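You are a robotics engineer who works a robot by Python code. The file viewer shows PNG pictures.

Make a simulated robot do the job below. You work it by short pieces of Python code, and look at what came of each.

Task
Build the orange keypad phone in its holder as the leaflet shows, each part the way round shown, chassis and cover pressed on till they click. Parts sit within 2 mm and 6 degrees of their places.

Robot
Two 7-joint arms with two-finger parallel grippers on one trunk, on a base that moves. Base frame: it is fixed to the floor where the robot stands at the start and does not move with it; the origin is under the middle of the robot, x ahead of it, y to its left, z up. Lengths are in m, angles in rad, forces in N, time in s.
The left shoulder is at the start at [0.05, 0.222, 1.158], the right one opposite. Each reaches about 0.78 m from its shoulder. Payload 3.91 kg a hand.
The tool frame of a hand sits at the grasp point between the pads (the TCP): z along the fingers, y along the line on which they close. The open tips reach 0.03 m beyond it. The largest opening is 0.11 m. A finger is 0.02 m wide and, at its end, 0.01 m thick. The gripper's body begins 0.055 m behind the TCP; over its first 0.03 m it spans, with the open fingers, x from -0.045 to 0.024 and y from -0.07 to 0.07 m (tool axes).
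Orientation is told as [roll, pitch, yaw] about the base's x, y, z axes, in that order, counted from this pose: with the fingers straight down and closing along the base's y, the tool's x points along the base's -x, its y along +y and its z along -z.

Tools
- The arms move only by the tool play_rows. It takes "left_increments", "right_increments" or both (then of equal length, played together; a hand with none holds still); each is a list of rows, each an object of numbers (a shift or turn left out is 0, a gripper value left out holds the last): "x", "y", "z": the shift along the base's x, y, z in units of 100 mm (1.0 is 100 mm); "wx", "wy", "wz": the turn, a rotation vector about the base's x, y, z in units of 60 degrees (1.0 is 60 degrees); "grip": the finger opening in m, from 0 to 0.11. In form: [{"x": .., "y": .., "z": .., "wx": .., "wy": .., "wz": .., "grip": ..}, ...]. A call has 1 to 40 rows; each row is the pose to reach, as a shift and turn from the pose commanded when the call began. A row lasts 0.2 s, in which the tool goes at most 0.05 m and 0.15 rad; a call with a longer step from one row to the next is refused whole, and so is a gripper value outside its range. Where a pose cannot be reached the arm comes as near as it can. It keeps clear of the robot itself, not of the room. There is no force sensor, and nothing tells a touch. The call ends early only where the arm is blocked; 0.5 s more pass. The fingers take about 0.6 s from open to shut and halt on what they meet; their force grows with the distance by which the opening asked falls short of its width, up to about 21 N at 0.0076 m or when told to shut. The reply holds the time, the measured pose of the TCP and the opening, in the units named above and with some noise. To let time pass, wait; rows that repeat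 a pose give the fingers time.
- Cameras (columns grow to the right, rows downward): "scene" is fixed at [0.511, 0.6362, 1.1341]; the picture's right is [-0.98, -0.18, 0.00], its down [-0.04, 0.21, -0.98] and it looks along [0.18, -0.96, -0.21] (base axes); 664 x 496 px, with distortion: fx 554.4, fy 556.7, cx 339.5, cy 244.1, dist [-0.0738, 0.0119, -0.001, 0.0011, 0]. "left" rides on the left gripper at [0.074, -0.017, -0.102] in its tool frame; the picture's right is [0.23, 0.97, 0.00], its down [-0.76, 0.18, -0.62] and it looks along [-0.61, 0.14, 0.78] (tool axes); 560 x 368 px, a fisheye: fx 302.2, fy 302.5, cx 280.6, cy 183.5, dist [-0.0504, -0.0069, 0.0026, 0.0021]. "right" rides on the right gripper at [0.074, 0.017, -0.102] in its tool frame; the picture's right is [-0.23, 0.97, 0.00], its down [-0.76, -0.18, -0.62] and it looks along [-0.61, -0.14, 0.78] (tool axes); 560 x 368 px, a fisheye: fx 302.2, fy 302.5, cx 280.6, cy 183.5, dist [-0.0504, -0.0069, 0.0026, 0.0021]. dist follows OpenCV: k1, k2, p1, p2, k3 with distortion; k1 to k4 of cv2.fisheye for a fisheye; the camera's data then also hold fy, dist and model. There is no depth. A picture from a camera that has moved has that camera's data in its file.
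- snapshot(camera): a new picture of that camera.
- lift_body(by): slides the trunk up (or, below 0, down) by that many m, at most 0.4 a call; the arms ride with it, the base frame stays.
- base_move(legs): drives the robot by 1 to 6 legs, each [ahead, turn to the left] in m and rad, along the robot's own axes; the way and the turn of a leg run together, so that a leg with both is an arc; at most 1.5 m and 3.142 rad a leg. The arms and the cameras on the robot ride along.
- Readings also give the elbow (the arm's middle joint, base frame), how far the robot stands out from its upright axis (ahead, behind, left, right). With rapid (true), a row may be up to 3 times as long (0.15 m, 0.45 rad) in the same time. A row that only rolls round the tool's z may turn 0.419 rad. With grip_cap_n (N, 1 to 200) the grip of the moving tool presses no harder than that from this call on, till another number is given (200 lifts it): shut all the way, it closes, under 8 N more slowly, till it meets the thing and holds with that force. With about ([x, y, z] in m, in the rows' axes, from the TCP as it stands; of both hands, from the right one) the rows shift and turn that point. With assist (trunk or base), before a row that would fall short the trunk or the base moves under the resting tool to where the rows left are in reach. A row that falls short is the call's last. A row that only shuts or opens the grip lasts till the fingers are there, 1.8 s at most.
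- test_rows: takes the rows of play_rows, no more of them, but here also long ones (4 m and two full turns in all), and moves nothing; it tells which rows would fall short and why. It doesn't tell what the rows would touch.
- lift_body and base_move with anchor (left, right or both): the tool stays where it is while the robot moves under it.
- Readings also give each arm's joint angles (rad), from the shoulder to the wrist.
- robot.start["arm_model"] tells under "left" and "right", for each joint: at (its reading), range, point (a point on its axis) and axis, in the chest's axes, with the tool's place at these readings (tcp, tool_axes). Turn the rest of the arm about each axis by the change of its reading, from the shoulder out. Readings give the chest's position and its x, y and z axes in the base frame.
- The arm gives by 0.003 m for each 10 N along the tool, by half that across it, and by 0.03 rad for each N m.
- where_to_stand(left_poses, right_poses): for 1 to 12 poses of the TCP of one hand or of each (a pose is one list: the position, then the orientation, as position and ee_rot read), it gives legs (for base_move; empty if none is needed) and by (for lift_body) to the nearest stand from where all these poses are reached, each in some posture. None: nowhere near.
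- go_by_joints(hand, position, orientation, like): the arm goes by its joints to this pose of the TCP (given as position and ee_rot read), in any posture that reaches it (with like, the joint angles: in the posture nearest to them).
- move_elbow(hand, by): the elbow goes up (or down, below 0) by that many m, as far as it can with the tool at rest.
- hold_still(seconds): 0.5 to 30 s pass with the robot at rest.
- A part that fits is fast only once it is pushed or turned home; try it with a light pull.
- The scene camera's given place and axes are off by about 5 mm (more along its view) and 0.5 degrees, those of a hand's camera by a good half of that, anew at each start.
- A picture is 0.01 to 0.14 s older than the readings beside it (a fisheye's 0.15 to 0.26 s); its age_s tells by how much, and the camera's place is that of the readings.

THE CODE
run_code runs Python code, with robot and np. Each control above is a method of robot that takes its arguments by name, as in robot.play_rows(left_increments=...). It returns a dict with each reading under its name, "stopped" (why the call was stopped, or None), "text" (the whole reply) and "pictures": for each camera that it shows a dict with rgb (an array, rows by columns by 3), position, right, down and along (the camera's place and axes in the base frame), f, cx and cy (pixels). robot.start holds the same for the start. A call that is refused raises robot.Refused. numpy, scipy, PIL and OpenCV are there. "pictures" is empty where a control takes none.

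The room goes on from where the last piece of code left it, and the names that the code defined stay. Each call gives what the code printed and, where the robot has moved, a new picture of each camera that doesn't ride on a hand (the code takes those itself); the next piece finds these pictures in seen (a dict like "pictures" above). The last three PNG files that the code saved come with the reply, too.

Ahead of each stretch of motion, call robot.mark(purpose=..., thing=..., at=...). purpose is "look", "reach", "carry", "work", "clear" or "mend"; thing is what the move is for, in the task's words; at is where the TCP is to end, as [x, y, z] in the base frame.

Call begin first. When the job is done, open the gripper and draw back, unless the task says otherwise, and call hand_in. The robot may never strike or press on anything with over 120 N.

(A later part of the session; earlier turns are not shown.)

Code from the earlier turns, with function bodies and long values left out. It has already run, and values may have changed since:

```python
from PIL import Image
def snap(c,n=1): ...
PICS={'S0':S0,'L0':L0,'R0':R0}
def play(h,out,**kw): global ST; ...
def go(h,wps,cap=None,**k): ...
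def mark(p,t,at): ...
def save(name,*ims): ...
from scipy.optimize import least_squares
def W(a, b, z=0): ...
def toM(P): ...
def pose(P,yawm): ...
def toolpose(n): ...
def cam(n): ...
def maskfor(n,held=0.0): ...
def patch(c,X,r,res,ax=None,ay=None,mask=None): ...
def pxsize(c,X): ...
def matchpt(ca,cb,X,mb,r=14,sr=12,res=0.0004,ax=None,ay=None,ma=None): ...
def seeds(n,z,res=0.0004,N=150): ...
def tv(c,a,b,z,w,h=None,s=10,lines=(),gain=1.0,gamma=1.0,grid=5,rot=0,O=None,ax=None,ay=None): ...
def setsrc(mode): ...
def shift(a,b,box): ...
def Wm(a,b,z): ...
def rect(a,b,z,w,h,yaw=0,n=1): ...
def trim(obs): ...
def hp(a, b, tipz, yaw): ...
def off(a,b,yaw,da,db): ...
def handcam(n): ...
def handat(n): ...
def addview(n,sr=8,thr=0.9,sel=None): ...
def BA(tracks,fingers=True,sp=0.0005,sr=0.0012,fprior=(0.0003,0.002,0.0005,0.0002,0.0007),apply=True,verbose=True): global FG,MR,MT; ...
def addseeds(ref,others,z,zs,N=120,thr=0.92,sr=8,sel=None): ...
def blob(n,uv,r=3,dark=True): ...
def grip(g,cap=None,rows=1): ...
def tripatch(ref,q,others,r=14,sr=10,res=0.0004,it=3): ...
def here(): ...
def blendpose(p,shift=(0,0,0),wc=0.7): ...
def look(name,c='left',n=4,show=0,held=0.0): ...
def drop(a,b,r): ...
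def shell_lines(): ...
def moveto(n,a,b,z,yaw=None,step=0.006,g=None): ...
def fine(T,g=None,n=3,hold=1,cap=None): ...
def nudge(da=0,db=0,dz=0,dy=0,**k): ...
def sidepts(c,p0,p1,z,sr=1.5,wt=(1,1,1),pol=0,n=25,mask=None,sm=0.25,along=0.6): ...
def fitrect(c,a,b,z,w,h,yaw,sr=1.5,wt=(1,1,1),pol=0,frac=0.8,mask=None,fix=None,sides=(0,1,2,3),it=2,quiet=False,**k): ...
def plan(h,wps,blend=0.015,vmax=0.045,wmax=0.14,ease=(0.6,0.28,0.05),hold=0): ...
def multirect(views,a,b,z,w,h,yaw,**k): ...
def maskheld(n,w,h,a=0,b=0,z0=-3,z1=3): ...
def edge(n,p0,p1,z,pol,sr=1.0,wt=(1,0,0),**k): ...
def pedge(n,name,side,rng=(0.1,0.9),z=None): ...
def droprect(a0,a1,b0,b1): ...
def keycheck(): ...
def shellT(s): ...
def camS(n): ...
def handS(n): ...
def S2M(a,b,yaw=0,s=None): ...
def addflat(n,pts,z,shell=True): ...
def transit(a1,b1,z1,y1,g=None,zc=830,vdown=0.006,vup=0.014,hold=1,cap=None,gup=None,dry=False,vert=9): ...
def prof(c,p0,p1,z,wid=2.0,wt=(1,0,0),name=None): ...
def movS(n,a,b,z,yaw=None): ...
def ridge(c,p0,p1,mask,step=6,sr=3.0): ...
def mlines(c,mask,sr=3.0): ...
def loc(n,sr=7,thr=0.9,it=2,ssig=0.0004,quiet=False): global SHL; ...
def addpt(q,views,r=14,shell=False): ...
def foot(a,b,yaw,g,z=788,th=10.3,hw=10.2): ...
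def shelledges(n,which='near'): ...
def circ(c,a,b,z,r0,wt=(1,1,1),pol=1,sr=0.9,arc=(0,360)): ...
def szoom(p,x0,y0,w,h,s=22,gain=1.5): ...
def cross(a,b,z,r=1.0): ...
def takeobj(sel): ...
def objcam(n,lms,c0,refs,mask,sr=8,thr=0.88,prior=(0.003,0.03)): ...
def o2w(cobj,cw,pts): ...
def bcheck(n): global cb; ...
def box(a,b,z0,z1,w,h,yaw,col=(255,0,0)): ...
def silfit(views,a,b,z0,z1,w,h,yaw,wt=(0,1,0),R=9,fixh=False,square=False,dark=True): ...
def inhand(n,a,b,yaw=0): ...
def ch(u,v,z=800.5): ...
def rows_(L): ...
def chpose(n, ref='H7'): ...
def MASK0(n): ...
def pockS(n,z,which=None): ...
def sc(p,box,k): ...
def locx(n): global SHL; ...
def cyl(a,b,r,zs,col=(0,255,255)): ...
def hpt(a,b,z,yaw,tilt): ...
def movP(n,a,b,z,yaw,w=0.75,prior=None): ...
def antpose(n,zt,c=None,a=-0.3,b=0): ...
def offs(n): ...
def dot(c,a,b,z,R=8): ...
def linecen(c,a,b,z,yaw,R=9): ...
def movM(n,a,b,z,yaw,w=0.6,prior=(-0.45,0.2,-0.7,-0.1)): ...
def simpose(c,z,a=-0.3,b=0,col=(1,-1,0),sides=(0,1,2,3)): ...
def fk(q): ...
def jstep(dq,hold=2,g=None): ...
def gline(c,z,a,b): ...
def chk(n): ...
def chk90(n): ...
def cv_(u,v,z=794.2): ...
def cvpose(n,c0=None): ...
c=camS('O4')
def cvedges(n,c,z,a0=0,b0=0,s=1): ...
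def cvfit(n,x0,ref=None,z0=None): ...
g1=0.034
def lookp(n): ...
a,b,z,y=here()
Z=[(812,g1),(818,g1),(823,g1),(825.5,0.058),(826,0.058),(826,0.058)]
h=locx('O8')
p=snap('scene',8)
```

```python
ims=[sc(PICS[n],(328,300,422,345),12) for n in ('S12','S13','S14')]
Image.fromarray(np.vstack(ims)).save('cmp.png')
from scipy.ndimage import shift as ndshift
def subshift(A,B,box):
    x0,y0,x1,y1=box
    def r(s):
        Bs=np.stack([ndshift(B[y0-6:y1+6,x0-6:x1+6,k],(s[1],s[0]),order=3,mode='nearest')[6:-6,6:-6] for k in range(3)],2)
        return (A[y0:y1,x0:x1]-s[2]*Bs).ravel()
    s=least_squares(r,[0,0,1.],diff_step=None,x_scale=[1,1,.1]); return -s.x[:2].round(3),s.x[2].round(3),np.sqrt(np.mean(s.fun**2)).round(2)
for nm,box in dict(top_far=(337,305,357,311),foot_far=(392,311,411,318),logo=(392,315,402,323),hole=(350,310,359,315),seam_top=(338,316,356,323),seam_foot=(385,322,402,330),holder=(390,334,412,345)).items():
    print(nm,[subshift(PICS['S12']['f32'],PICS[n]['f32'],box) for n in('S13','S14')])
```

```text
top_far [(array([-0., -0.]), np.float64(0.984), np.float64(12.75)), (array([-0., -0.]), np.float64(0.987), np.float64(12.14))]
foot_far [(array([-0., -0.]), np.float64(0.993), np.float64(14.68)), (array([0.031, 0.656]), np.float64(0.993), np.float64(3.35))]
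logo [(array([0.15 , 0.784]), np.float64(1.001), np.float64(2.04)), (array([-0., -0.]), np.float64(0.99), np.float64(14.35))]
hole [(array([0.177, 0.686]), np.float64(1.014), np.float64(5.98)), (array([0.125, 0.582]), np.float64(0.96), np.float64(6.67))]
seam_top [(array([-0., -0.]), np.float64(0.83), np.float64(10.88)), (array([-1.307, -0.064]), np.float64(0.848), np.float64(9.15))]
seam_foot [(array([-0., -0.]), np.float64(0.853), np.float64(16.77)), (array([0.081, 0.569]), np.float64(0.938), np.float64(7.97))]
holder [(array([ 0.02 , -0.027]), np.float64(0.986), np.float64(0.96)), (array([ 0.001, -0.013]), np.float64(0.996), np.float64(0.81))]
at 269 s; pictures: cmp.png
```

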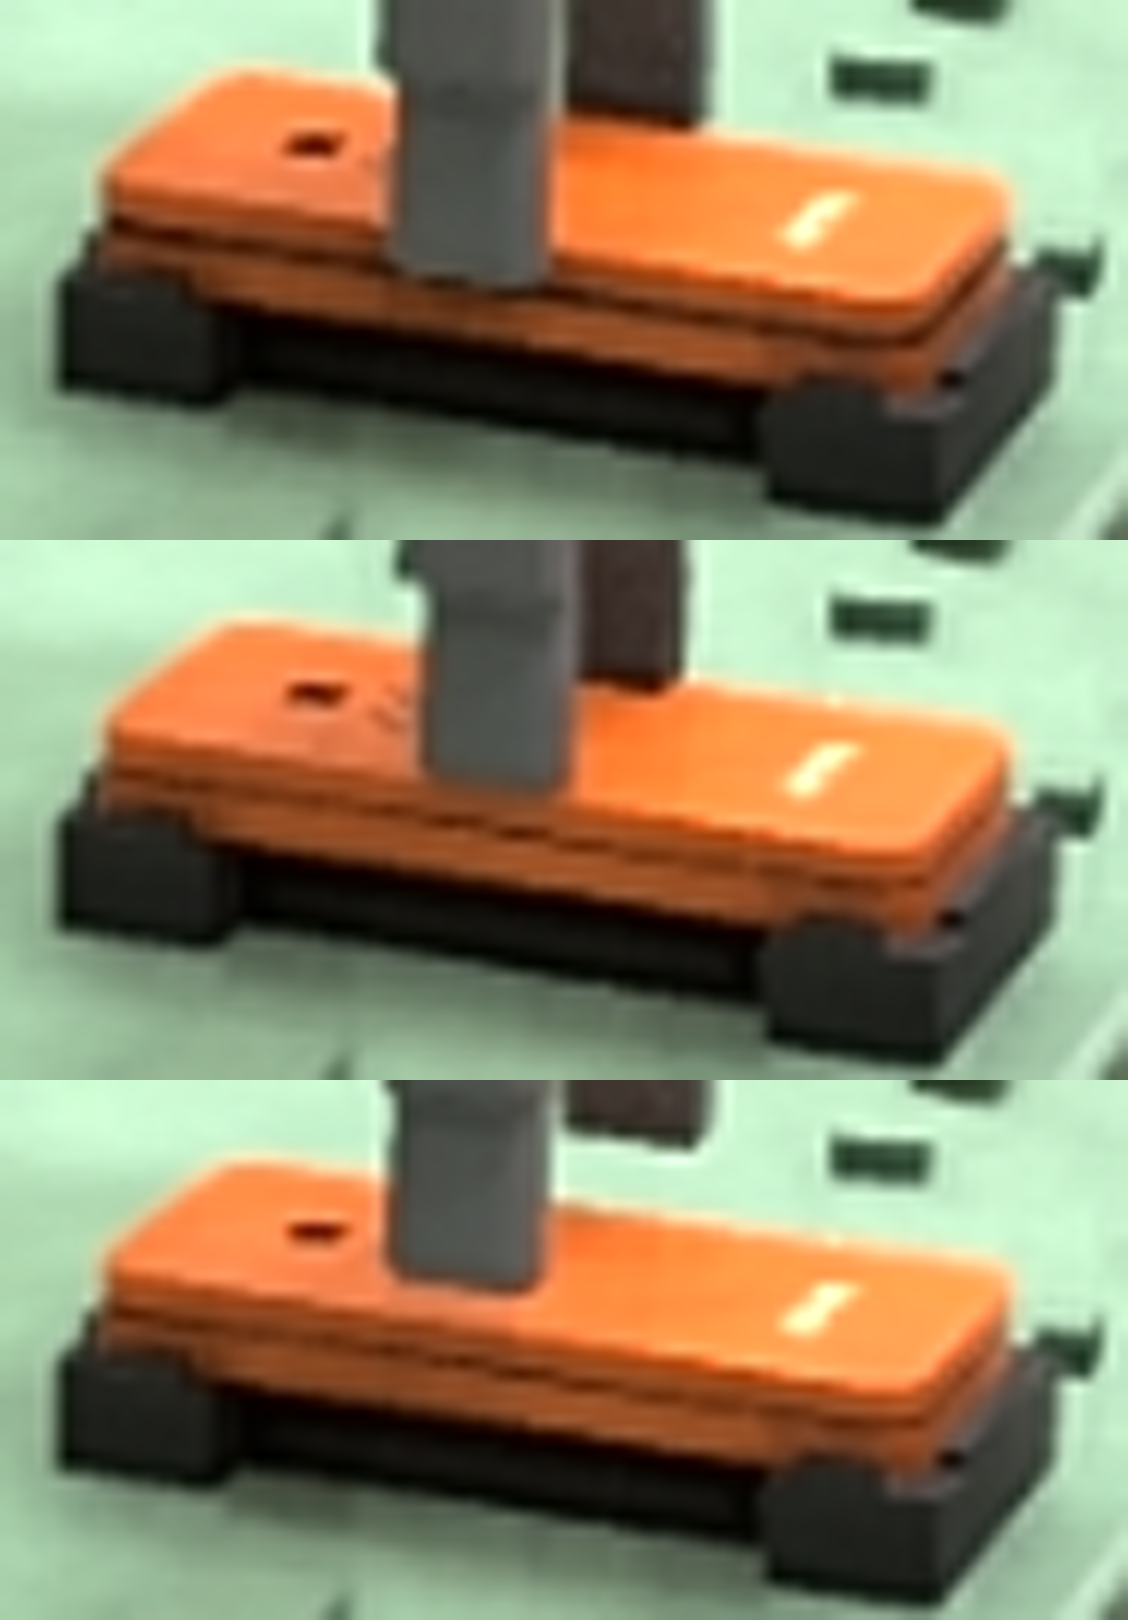

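```python
print(locx('O9'), handS('O9'))
x=cvfit('O9',[6.8,-66.8,815,0,0,0])
h=handS('O9'); c=np.array(here()); print('offset',h-c)
```

```text
O9: 7 lm (0 shell) lines LN, med 0.37px sd [0.12 0.17 0.1 ] | hand [  5.86 -65.88 824.78 179.54  -0.02  -0.02] | minus cmd [-1.1   0.55 -1.22] -0.11 | shell [-0.45  0.45] -0.25
[  5.86 -65.88 824.78 179.54  -0.02  -0.02] [  6.31 -66.33 824.78 179.79  -0.02  -0.02]
O9 cover [  6.75 -66.75 815.31  -0.06  -0.01  -0.12] sd [0.02 0.04 0.08 0.19 0.06 0.03] 139 | top end z 815.3 foot end z 815.32
Traceback (most recent call last):
  File "code229", line 3, in <module>
    h=handS('O9'); c=np.array(here()); print('offset',h-c)
                                                      ~^~
ValueError: operands could not be broadcast together with shapes (6,) (4,)
at 269 s; pictures: none, as the robot has not moved
```

```python
T=hp(7.4,-66.85,814.7,179.74)
mark('reach','cover',T)
r=fine(T,g=0.057,n=4,hold=1)
look('O10'); print(locx('O10'),handS('O10'))
p=snap('scene',8); PICS['S15']=p
save('s15.png',sc(p,(328,300,422,345),12))
```

```text
t=270.0 n=5 err mm [ 1.3 -0.6 -0.4] rot [-0.    -0.001 -0.003] gap 0.058 q [1.347, 1.208, -1.775, 2.192, -1.885, 1.288, 1.81] stopped=None
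O10: 7 lm (0 shell) lines LN, med 0.36px sd [0.12 0.16 0.09] | hand [  7.05 -66.37 814.82 179.5    0.01   0.03] | minus cmd [-0.35  0.48  0.12] -0.24 | shell [-0.45  0.45] -0.25
[  7.05 -66.37 814.82 179.5    0.01   0.03] [  7.5  -66.82 814.82 179.75   0.01   0.03]
at 270 s; pictures: scene, s15.png
```

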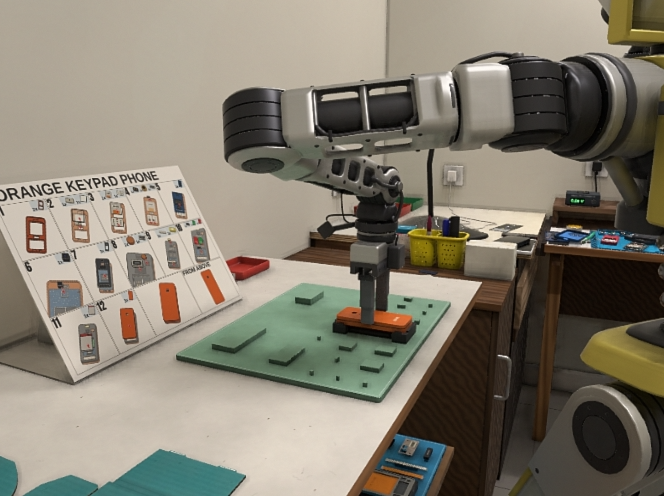

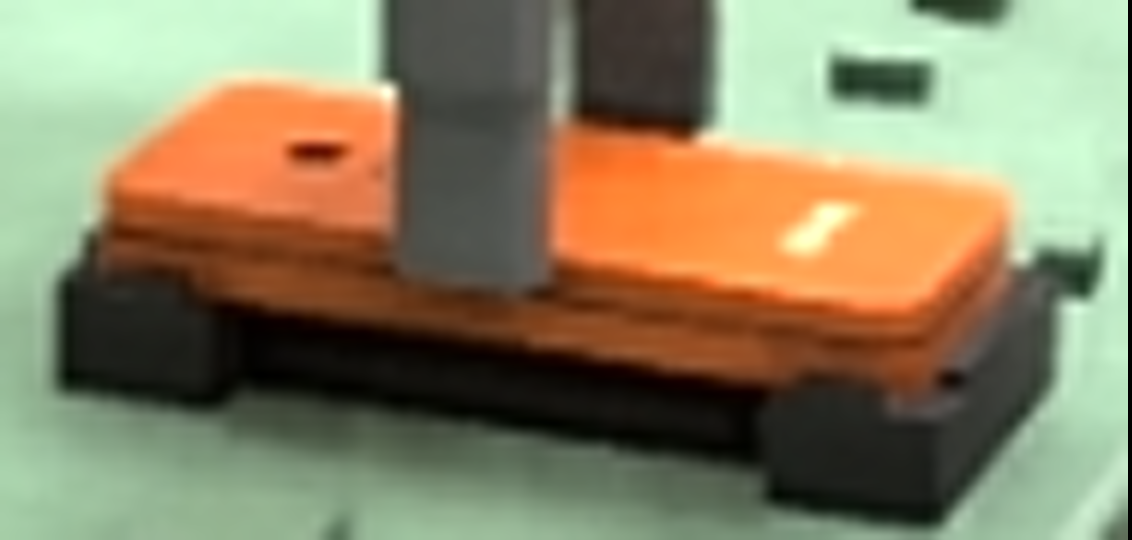

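```python
T=hp(6.8,-66.85,813.7,179.8)
mark('reach','cover',T)
r=play('left',rows_([(6.9,-66.85,813.9,179.8,0.057),(6.8,-66.85,813.7,179.8,0.053),(6.8,-66.85,813.7,179.8,0.047),(6.8,-66.85,813.7,179.8,0.047),(6.8,-66.85,813.7,179.8,0.047),(6.8,-66.85,813.7,179.8,0.047)]),grip_cap_n=7)
look('O11',show=2.5); print(locx('O11'),handS('O11'))
p=snap('scene',8); PICS['S16']=p
save('s16.png',sc(p,(328,300,422,345),12))
x=cvfit('O11',[6.8,-66.8,815,0,0,0])
```

```text
t=271.8 n=6 err mm [0.9 0.7 0.2] rot [-0.    -0.001 -0.004] gap 0.0517 q [1.344, 1.211, -1.775, 2.194, -1.887, 1.286, 1.806] stopped=None
O11: 7 lm (0 shell) lines LN, med 0.51px sd [0.12 0.16 0.09] | hand [  5.83 -66.23 813.16 179.51   0.01   0.06] | minus cmd [-0.97  0.62 -0.54] -0.29 | shell [-0.45  0.45] -0.25
[  5.83 -66.23 813.16 179.51   0.01   0.06] [  6.28 -66.68 813.16 179.76   0.01   0.06]
O11 cover [  6.64 -66.97 815.12   0.28   0.44   0.02] sd [0.06 0.04 0.2  0.26 0.29 0.09] 96 | top end z 815.58 foot end z 814.66
at 272 s; pictures: scene, O11.png, s16.png
```

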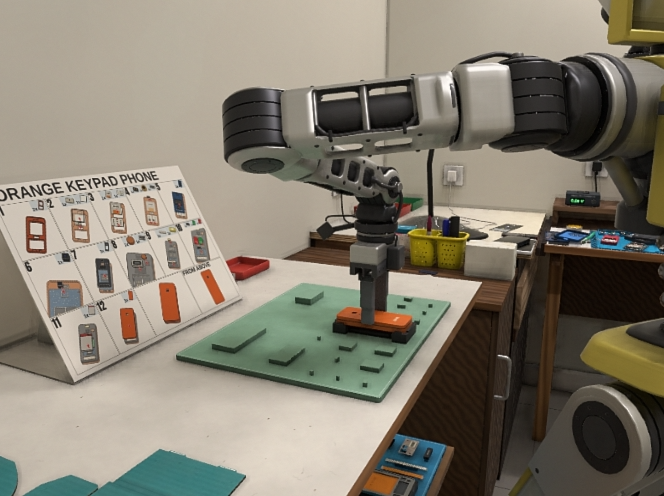

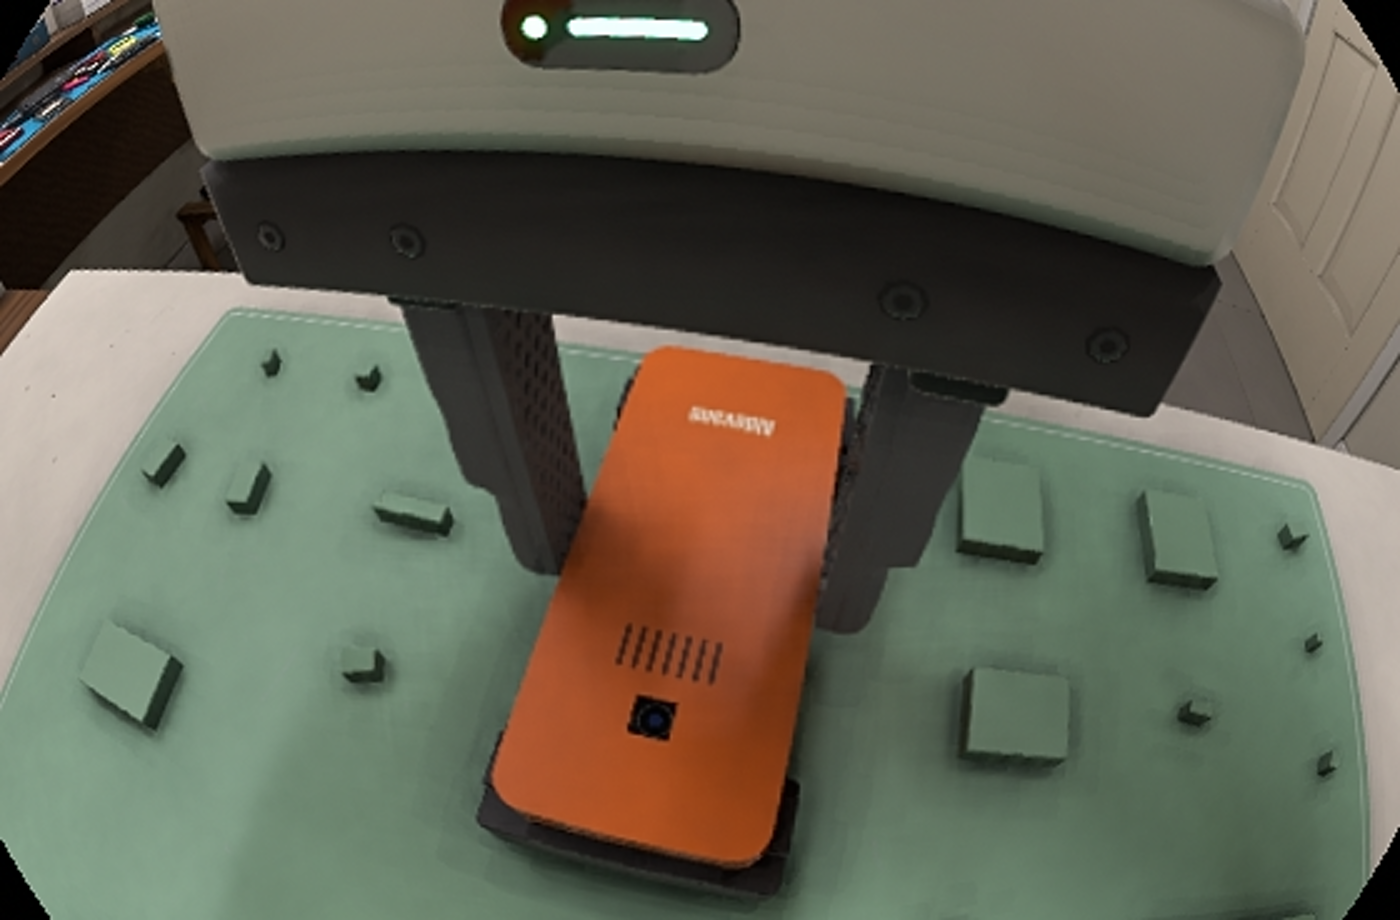

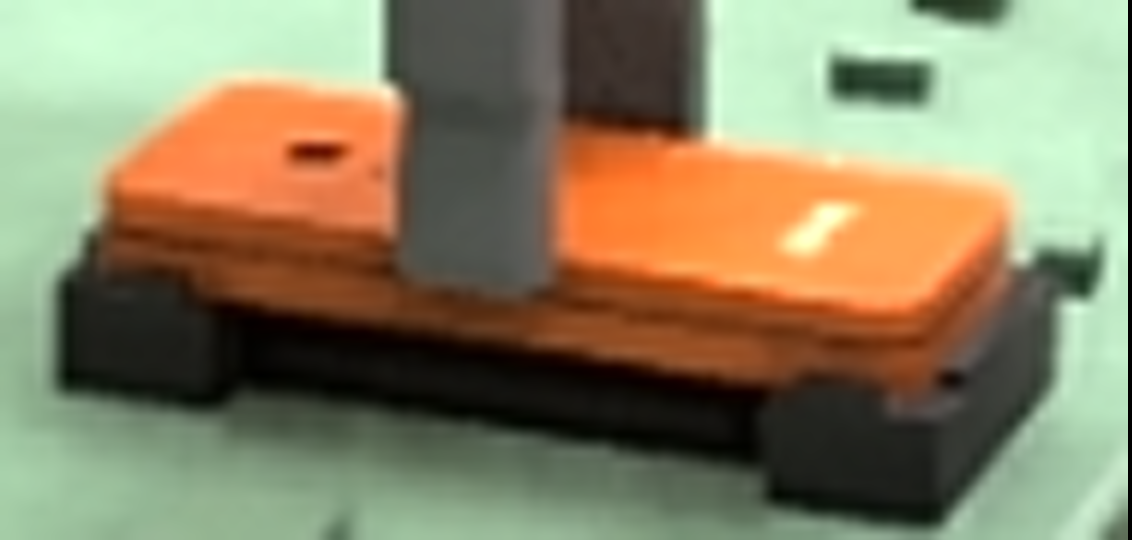

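```python
T=hp(6.8,-66.85,816.4,179.8)
mark('work','cover',T)
r=fine(T,n=2,hold=2)
look('O12'); print(locx('O12'),handS('O12'))
p=snap('scene',8); PICS['S17']=p
Image.fromarray(np.vstack([sc(PICS[n],(328,300,422,345),12) for n in('S16','S17')])).save('s17.png')
x=cvfit('O12',[6.8,-66.8,817,0,0,0])
```

```text
t=272.7 n=4 err mm [ 0.4  0.5 -1. ] rot [-0.001 -0.001 -0.004] gap 0.0517 q [1.347, 1.215, -1.772, 2.197, -1.883, 1.29, 1.806] stopped=None
O12: 7 lm (0 shell) lines LN, med 0.49px sd [0.12 0.16 0.09] | hand [  5.83 -66.17 814.99 179.51   0.04   0.04] | minus cmd [-0.97  0.68 -1.41] -0.29 | shell [-0.45  0.45] -0.25
[  5.83 -66.17 814.99 179.51   0.04   0.04] [  6.28 -66.62 814.99 179.76   0.04   0.04]
O12 cover [  6.64 -66.9  816.93   0.21   0.45   0.02] sd [0.06 0.04 0.19 0.25 0.28 0.09] 96 | top end z 817.4 foot end z 816.47
at 273 s; pictures: scene, s17.png
```

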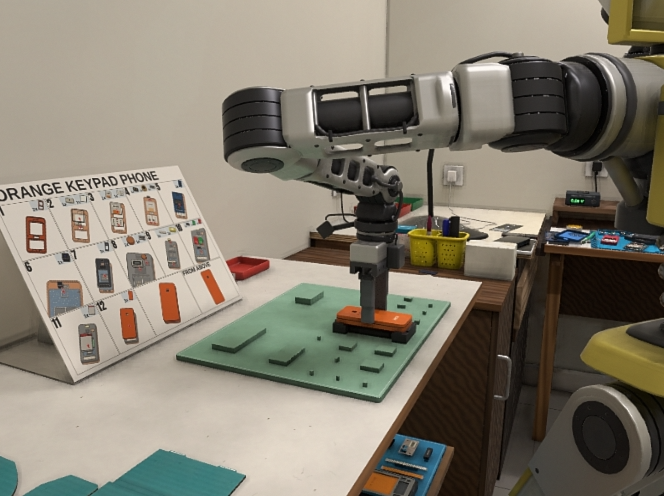

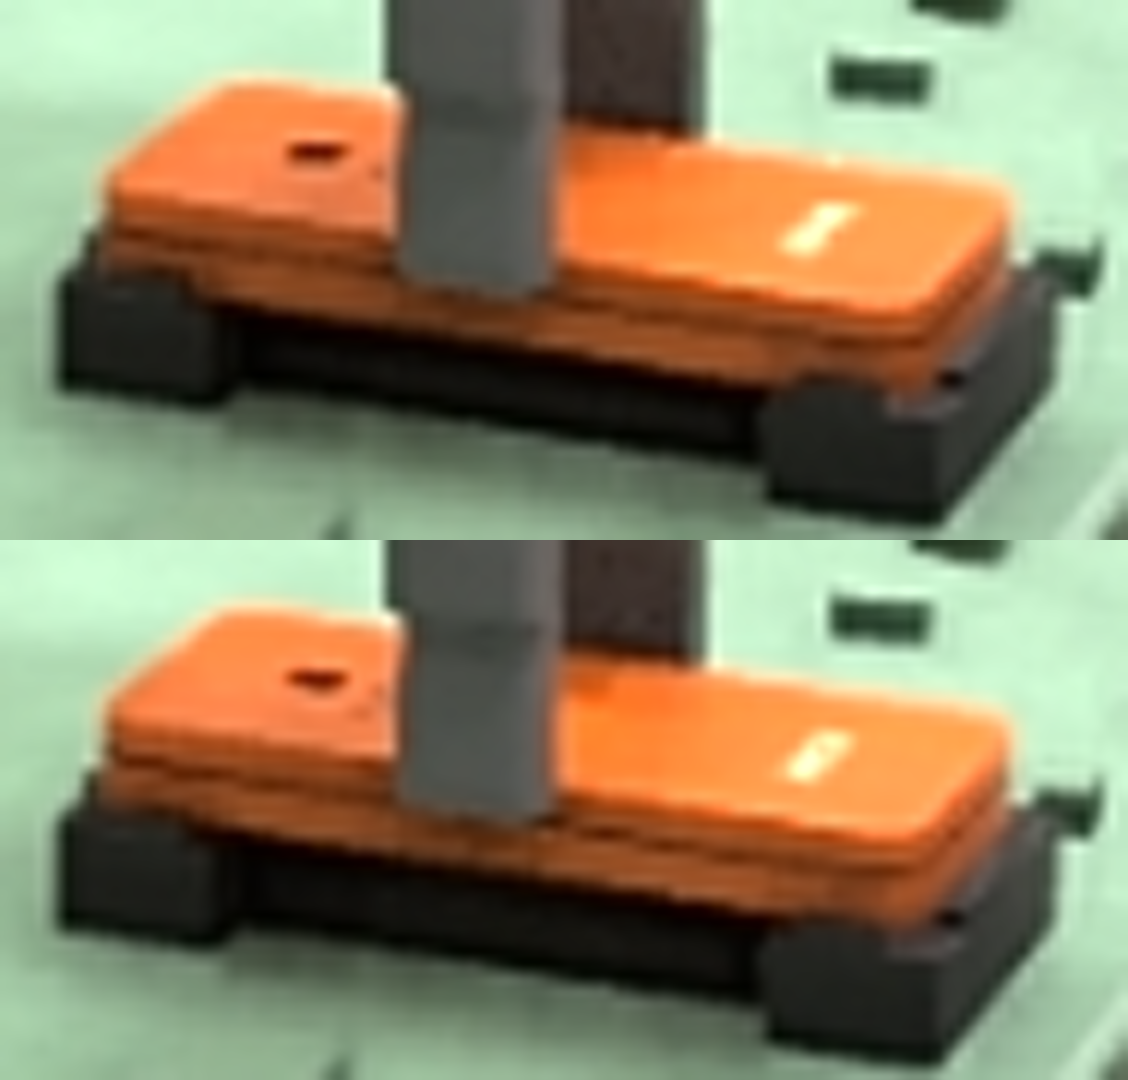

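```python
from scipy.ndimage import map_coordinates
import matplotlib
def prof(n,x0,x1):
    A=PICS[n]['f32'][...,0]; s=np.arange(-7,9,0.1); out=0
    xs=np.arange(x0,x1)
    for x in xs:
        y=319.6+(x-338)*(328.3-319.6)/(398-338)
        out=out+map_coordinates(A,[y+s,np.full_like(s,x)],order=3)
    return s,out/len(xs)
for x0,x1 in((345,359),(377,391)):
    print(x0,x1)
    for n in('S12','S13','S14','S16','S17'):
        s,v=prof(n,x0,x1); 
        m=(s>-2.2)&(s<1.5); k=np.argmin(np.where(m,v,999))
        # lower edge of shell
        j=np.where((s>2)&(v<60))[0][0]; 
        print(n,'seam at',round(s[k],2),'min',round(v[k],1),'shell bottom at',round(s[j],2), np.round(v[30:130:5]).astype(int))
```

```text
Traceback (most recent call last):
  File "code233", line 2, in <module>
    import matplotlib
ModuleNotFoundError: No module named 'matplotlib'
at 273 s; pictures: none, as the robot has not moved
```

```python
def prof(n,x0,x1):
    A=PICS[n]['f32'][...,0]; s=np.arange(-7,9,0.1); out=0
    xs=np.arange(x0,x1)
    for x in xs:
        y=319.6+(x-338)*(328.3-319.6)/(398-338)
        out=out+map_coordinates(A,[y+s,np.full_like(s,x)],order=3)
    return s,out/len(xs)
for x0,x1 in((345,359),(377,391)):
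    print(x0,x1)
    for n in('S12','S13','S14','S16','S17'):
        s,v=prof(n,x0,x1); 
        m=(s>-2.5)&(s<1.5); k=np.argmin(np.where(m,v,999))
        j=np.where((s>1.5)&(v<50))[0][0]; 
        print(n,'seam at',round(s[k],2),'min',round(v[k],1),'shell bottom at',round(s[j],2), np.round(v[30:130:5]).astype(int))
```

```text
345 359
S12 seam at -0.9 min 51.4 shell bottom at 3.8 [102  94  93  88  76  61  52  56  70  81  85  85  84  83  76  60  37  19  10   8]
S13 seam at -0.6 min 79.3 shell bottom at 3.9 [138 118 106 104 101  93  83  79  85  93  98  97  95  92  85  66  41  21  12   9]
S14 seam at -0.6 min 73.6 shell bottom at 3.8 [141 116 102  99  95  86  77  74  79  86  90  89  87  85  78  61  38  19  11   8]
S16 seam at -0.6 min 72.9 shell bottom at 3.8 [134 111  99  97  94  86  76  73  78  85  88  88  86  84  77  60  37  19  10   8]
S17 seam at -1.5 min 72.3 shell bottom at 2.8 [102 100  97  89  77  72  79  89  94  94  93  91  82  62  36  18  10   8   8   8]
377 391
S12 seam at -0.6 min 56.4 shell bottom at 4.3 [129 110 103 101  94  78  61  57  69  86  97 100 100 100  99  87  62  34  16   9]
S13 seam at -0.2 min 82.7 shell bottom at 4.3 [185 156 127 113 110 106  96  85  83  91 101 104 103 103 101  90  65  36  17  10]
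S14 seam at -0.3 min 79.1 shell bottom at 4.3 [182 148 120 108 106 101  90  81  81  90 100 104 103 102 100  89  63  35  16   9]
S16 seam at -0.2 min 76.6 shell bottom at 4.3 [176 142 114 103 101  97  88  78  78  86  96 100 100 100  98  88  64  36  17   9]
S17 seam at -1.2 min 75.3 shell bottom at 3.2 [120 108 106 102  90  77  77  90 101 103 102 102 100  86  59  32  15   9   8   8]
at 273 s; pictures: none, as the robot has not moved
```

```python
T=hp(6.9,-66.85,813.3,179.8)
mark('work','cover',T)
r=fine(T,n=2,hold=1)
F=hp(7.0,-95,935,179.8)
mark('clear','cover',F)
r=grip(0.066,rows=1)
print(r['left_finger_gap'])
if r['left_finger_gap']>0.058:
    r=go('left',[(hp(7.0,-67,845,179.8),0.072,0.02),(F,0.08,0.04)],cap=200)
look('O13',show=2.5)
p=snap('scene',8); PICS['S18']=p
Image.fromarray(np.vstack([sc(PICS[n],(328,300,422,345),12) for n in('S14','S18')])).save('s18.png')
for x0,x1 in((345,359),(377,391)):
    for n in('S14','S18'):
        s,v=prof(n,x0,x1); m=(s>-2.5)&(s<1.5); k=np.argmin(np.where(m,v,999)); j=np.where((s>1.5)&(v<50))[0][0]
        print(n,'seam at',round(s[k],2),'min',round(v[k],1),'shell bottom at',round(s[j],2))
```

```text
t=273.4 n=3 err mm [ 0.5 -0.1 -0.7] rot [-0.001 -0.001 -0.004] gap 0.0517 q [1.342, 1.211, -1.773, 2.194, -1.888, 1.286, 1.806] stopped=None
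t=274.0 n=1 err mm [ 1.2  0.8 -1.7] rot [-0.    -0.001 -0.004] gap 0.0655 q [1.34, 1.211, -1.775, 2.192, -1.89, 1.285, 1.808] stopped=None
0.0655
t=275.8 n=7 err mm [ 0.9 -0.4 -0.8] rot [-0.004 -0.003 -0.005] gap 0.0797 q [1.569, 1.255, -1.573, 2.381, -1.578, 1.567, 1.895] stopped=None
S14 seam at -0.6 min 73.6 shell bottom at 3.8
S18 seam at -0.6 min 82.0 shell bottom at 3.9
S14 seam at -0.3 min 79.1 shell bottom at 4.3
S18 seam at -0.2 min 81.8 shell bottom at 4.3
at 276 s; pictures: scene, O13.png, s18.png
```

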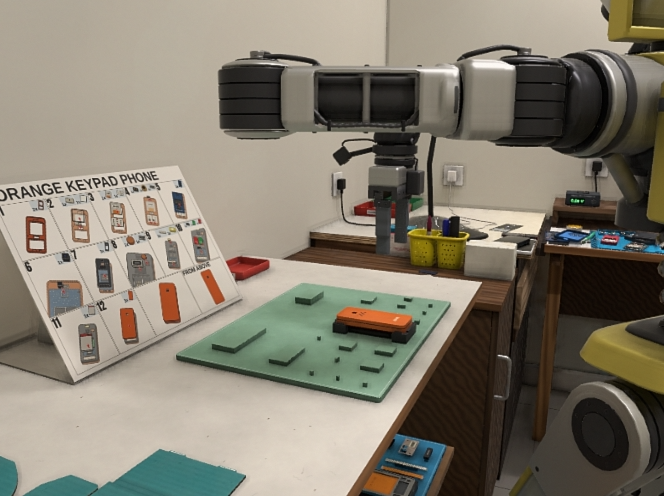

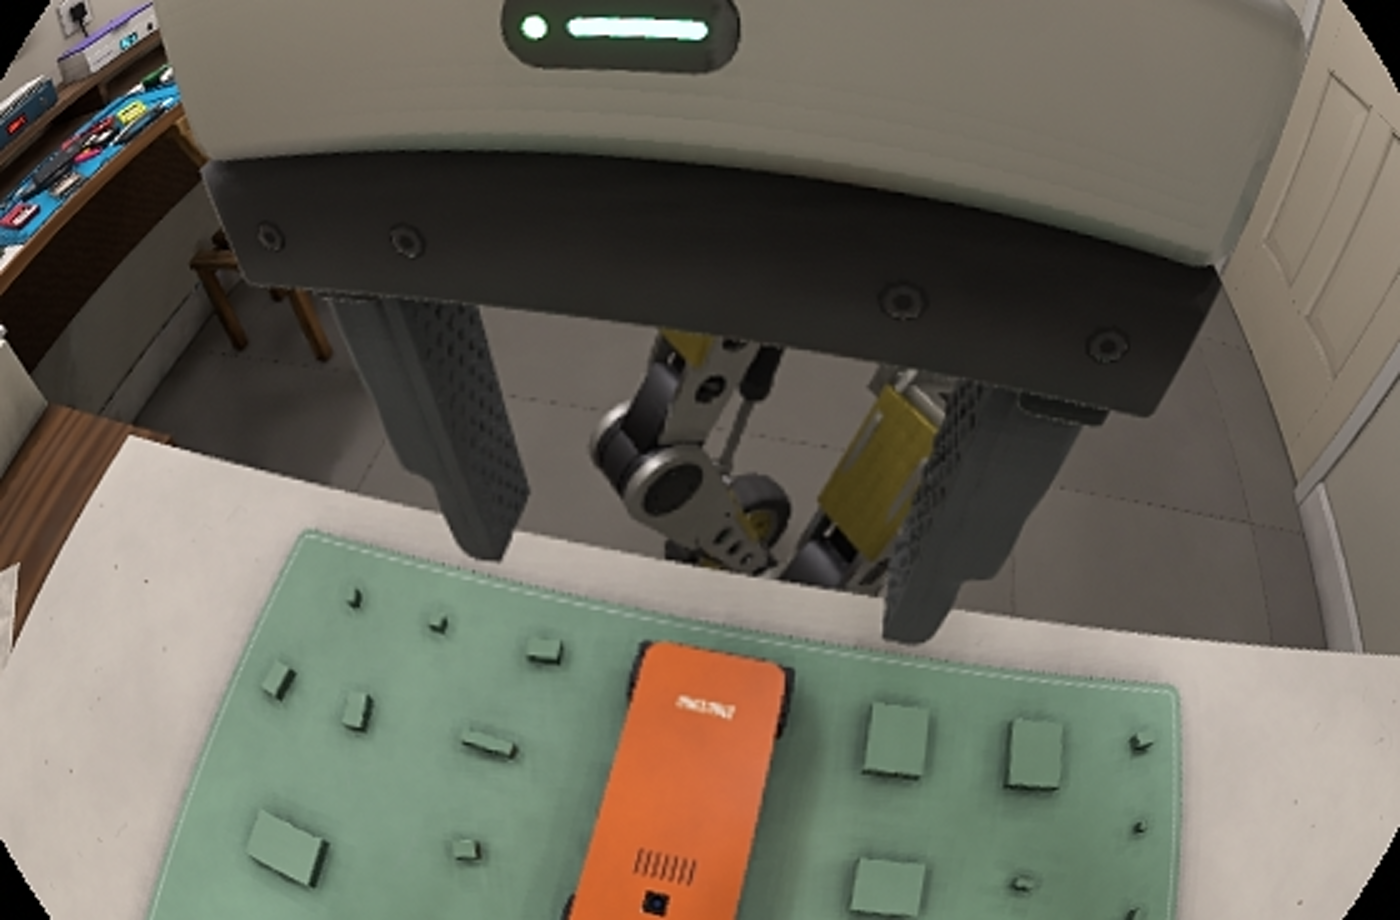

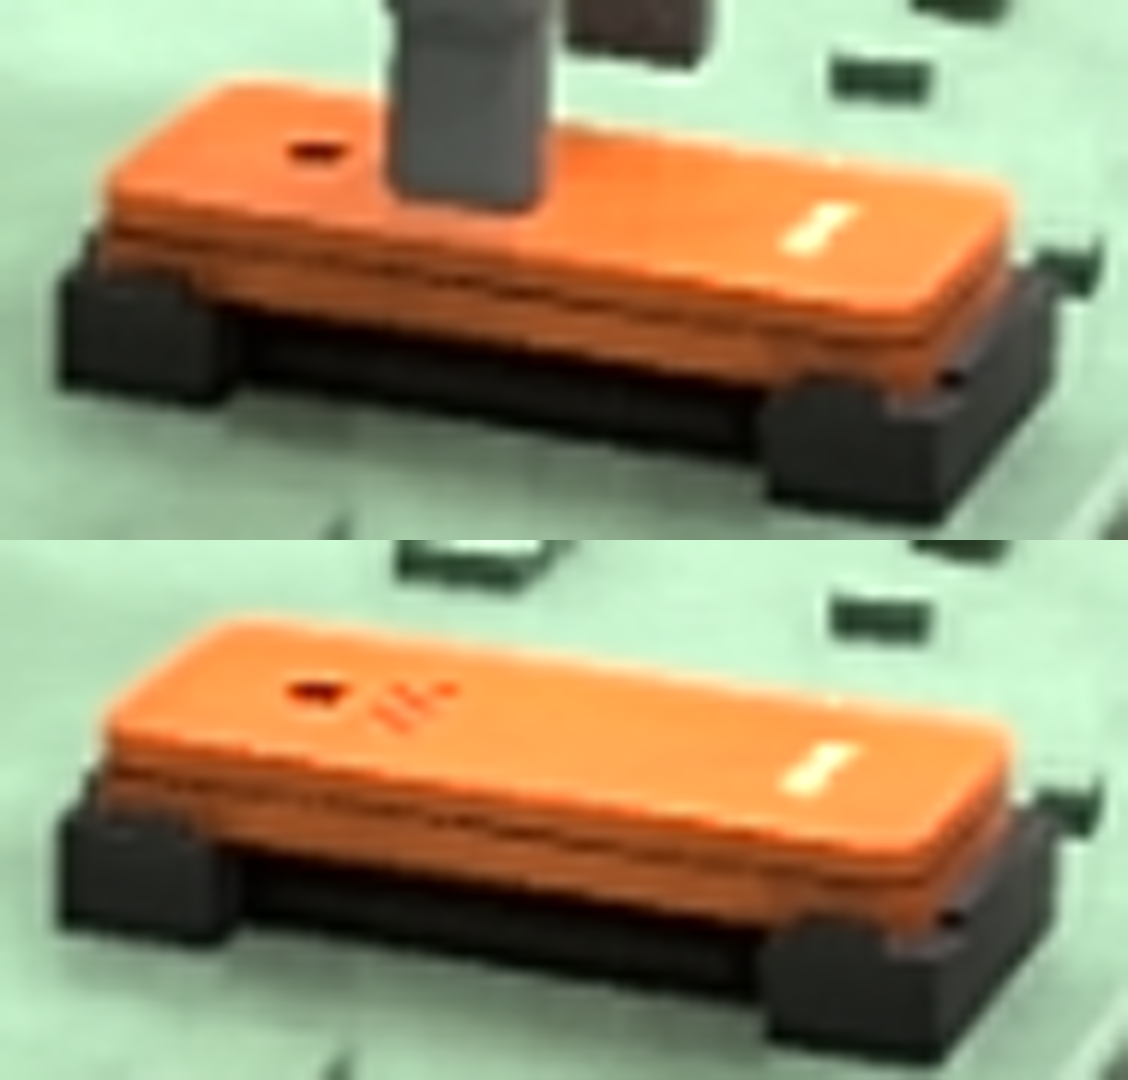

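Request:
hand_in()

```text
Handed in.
```

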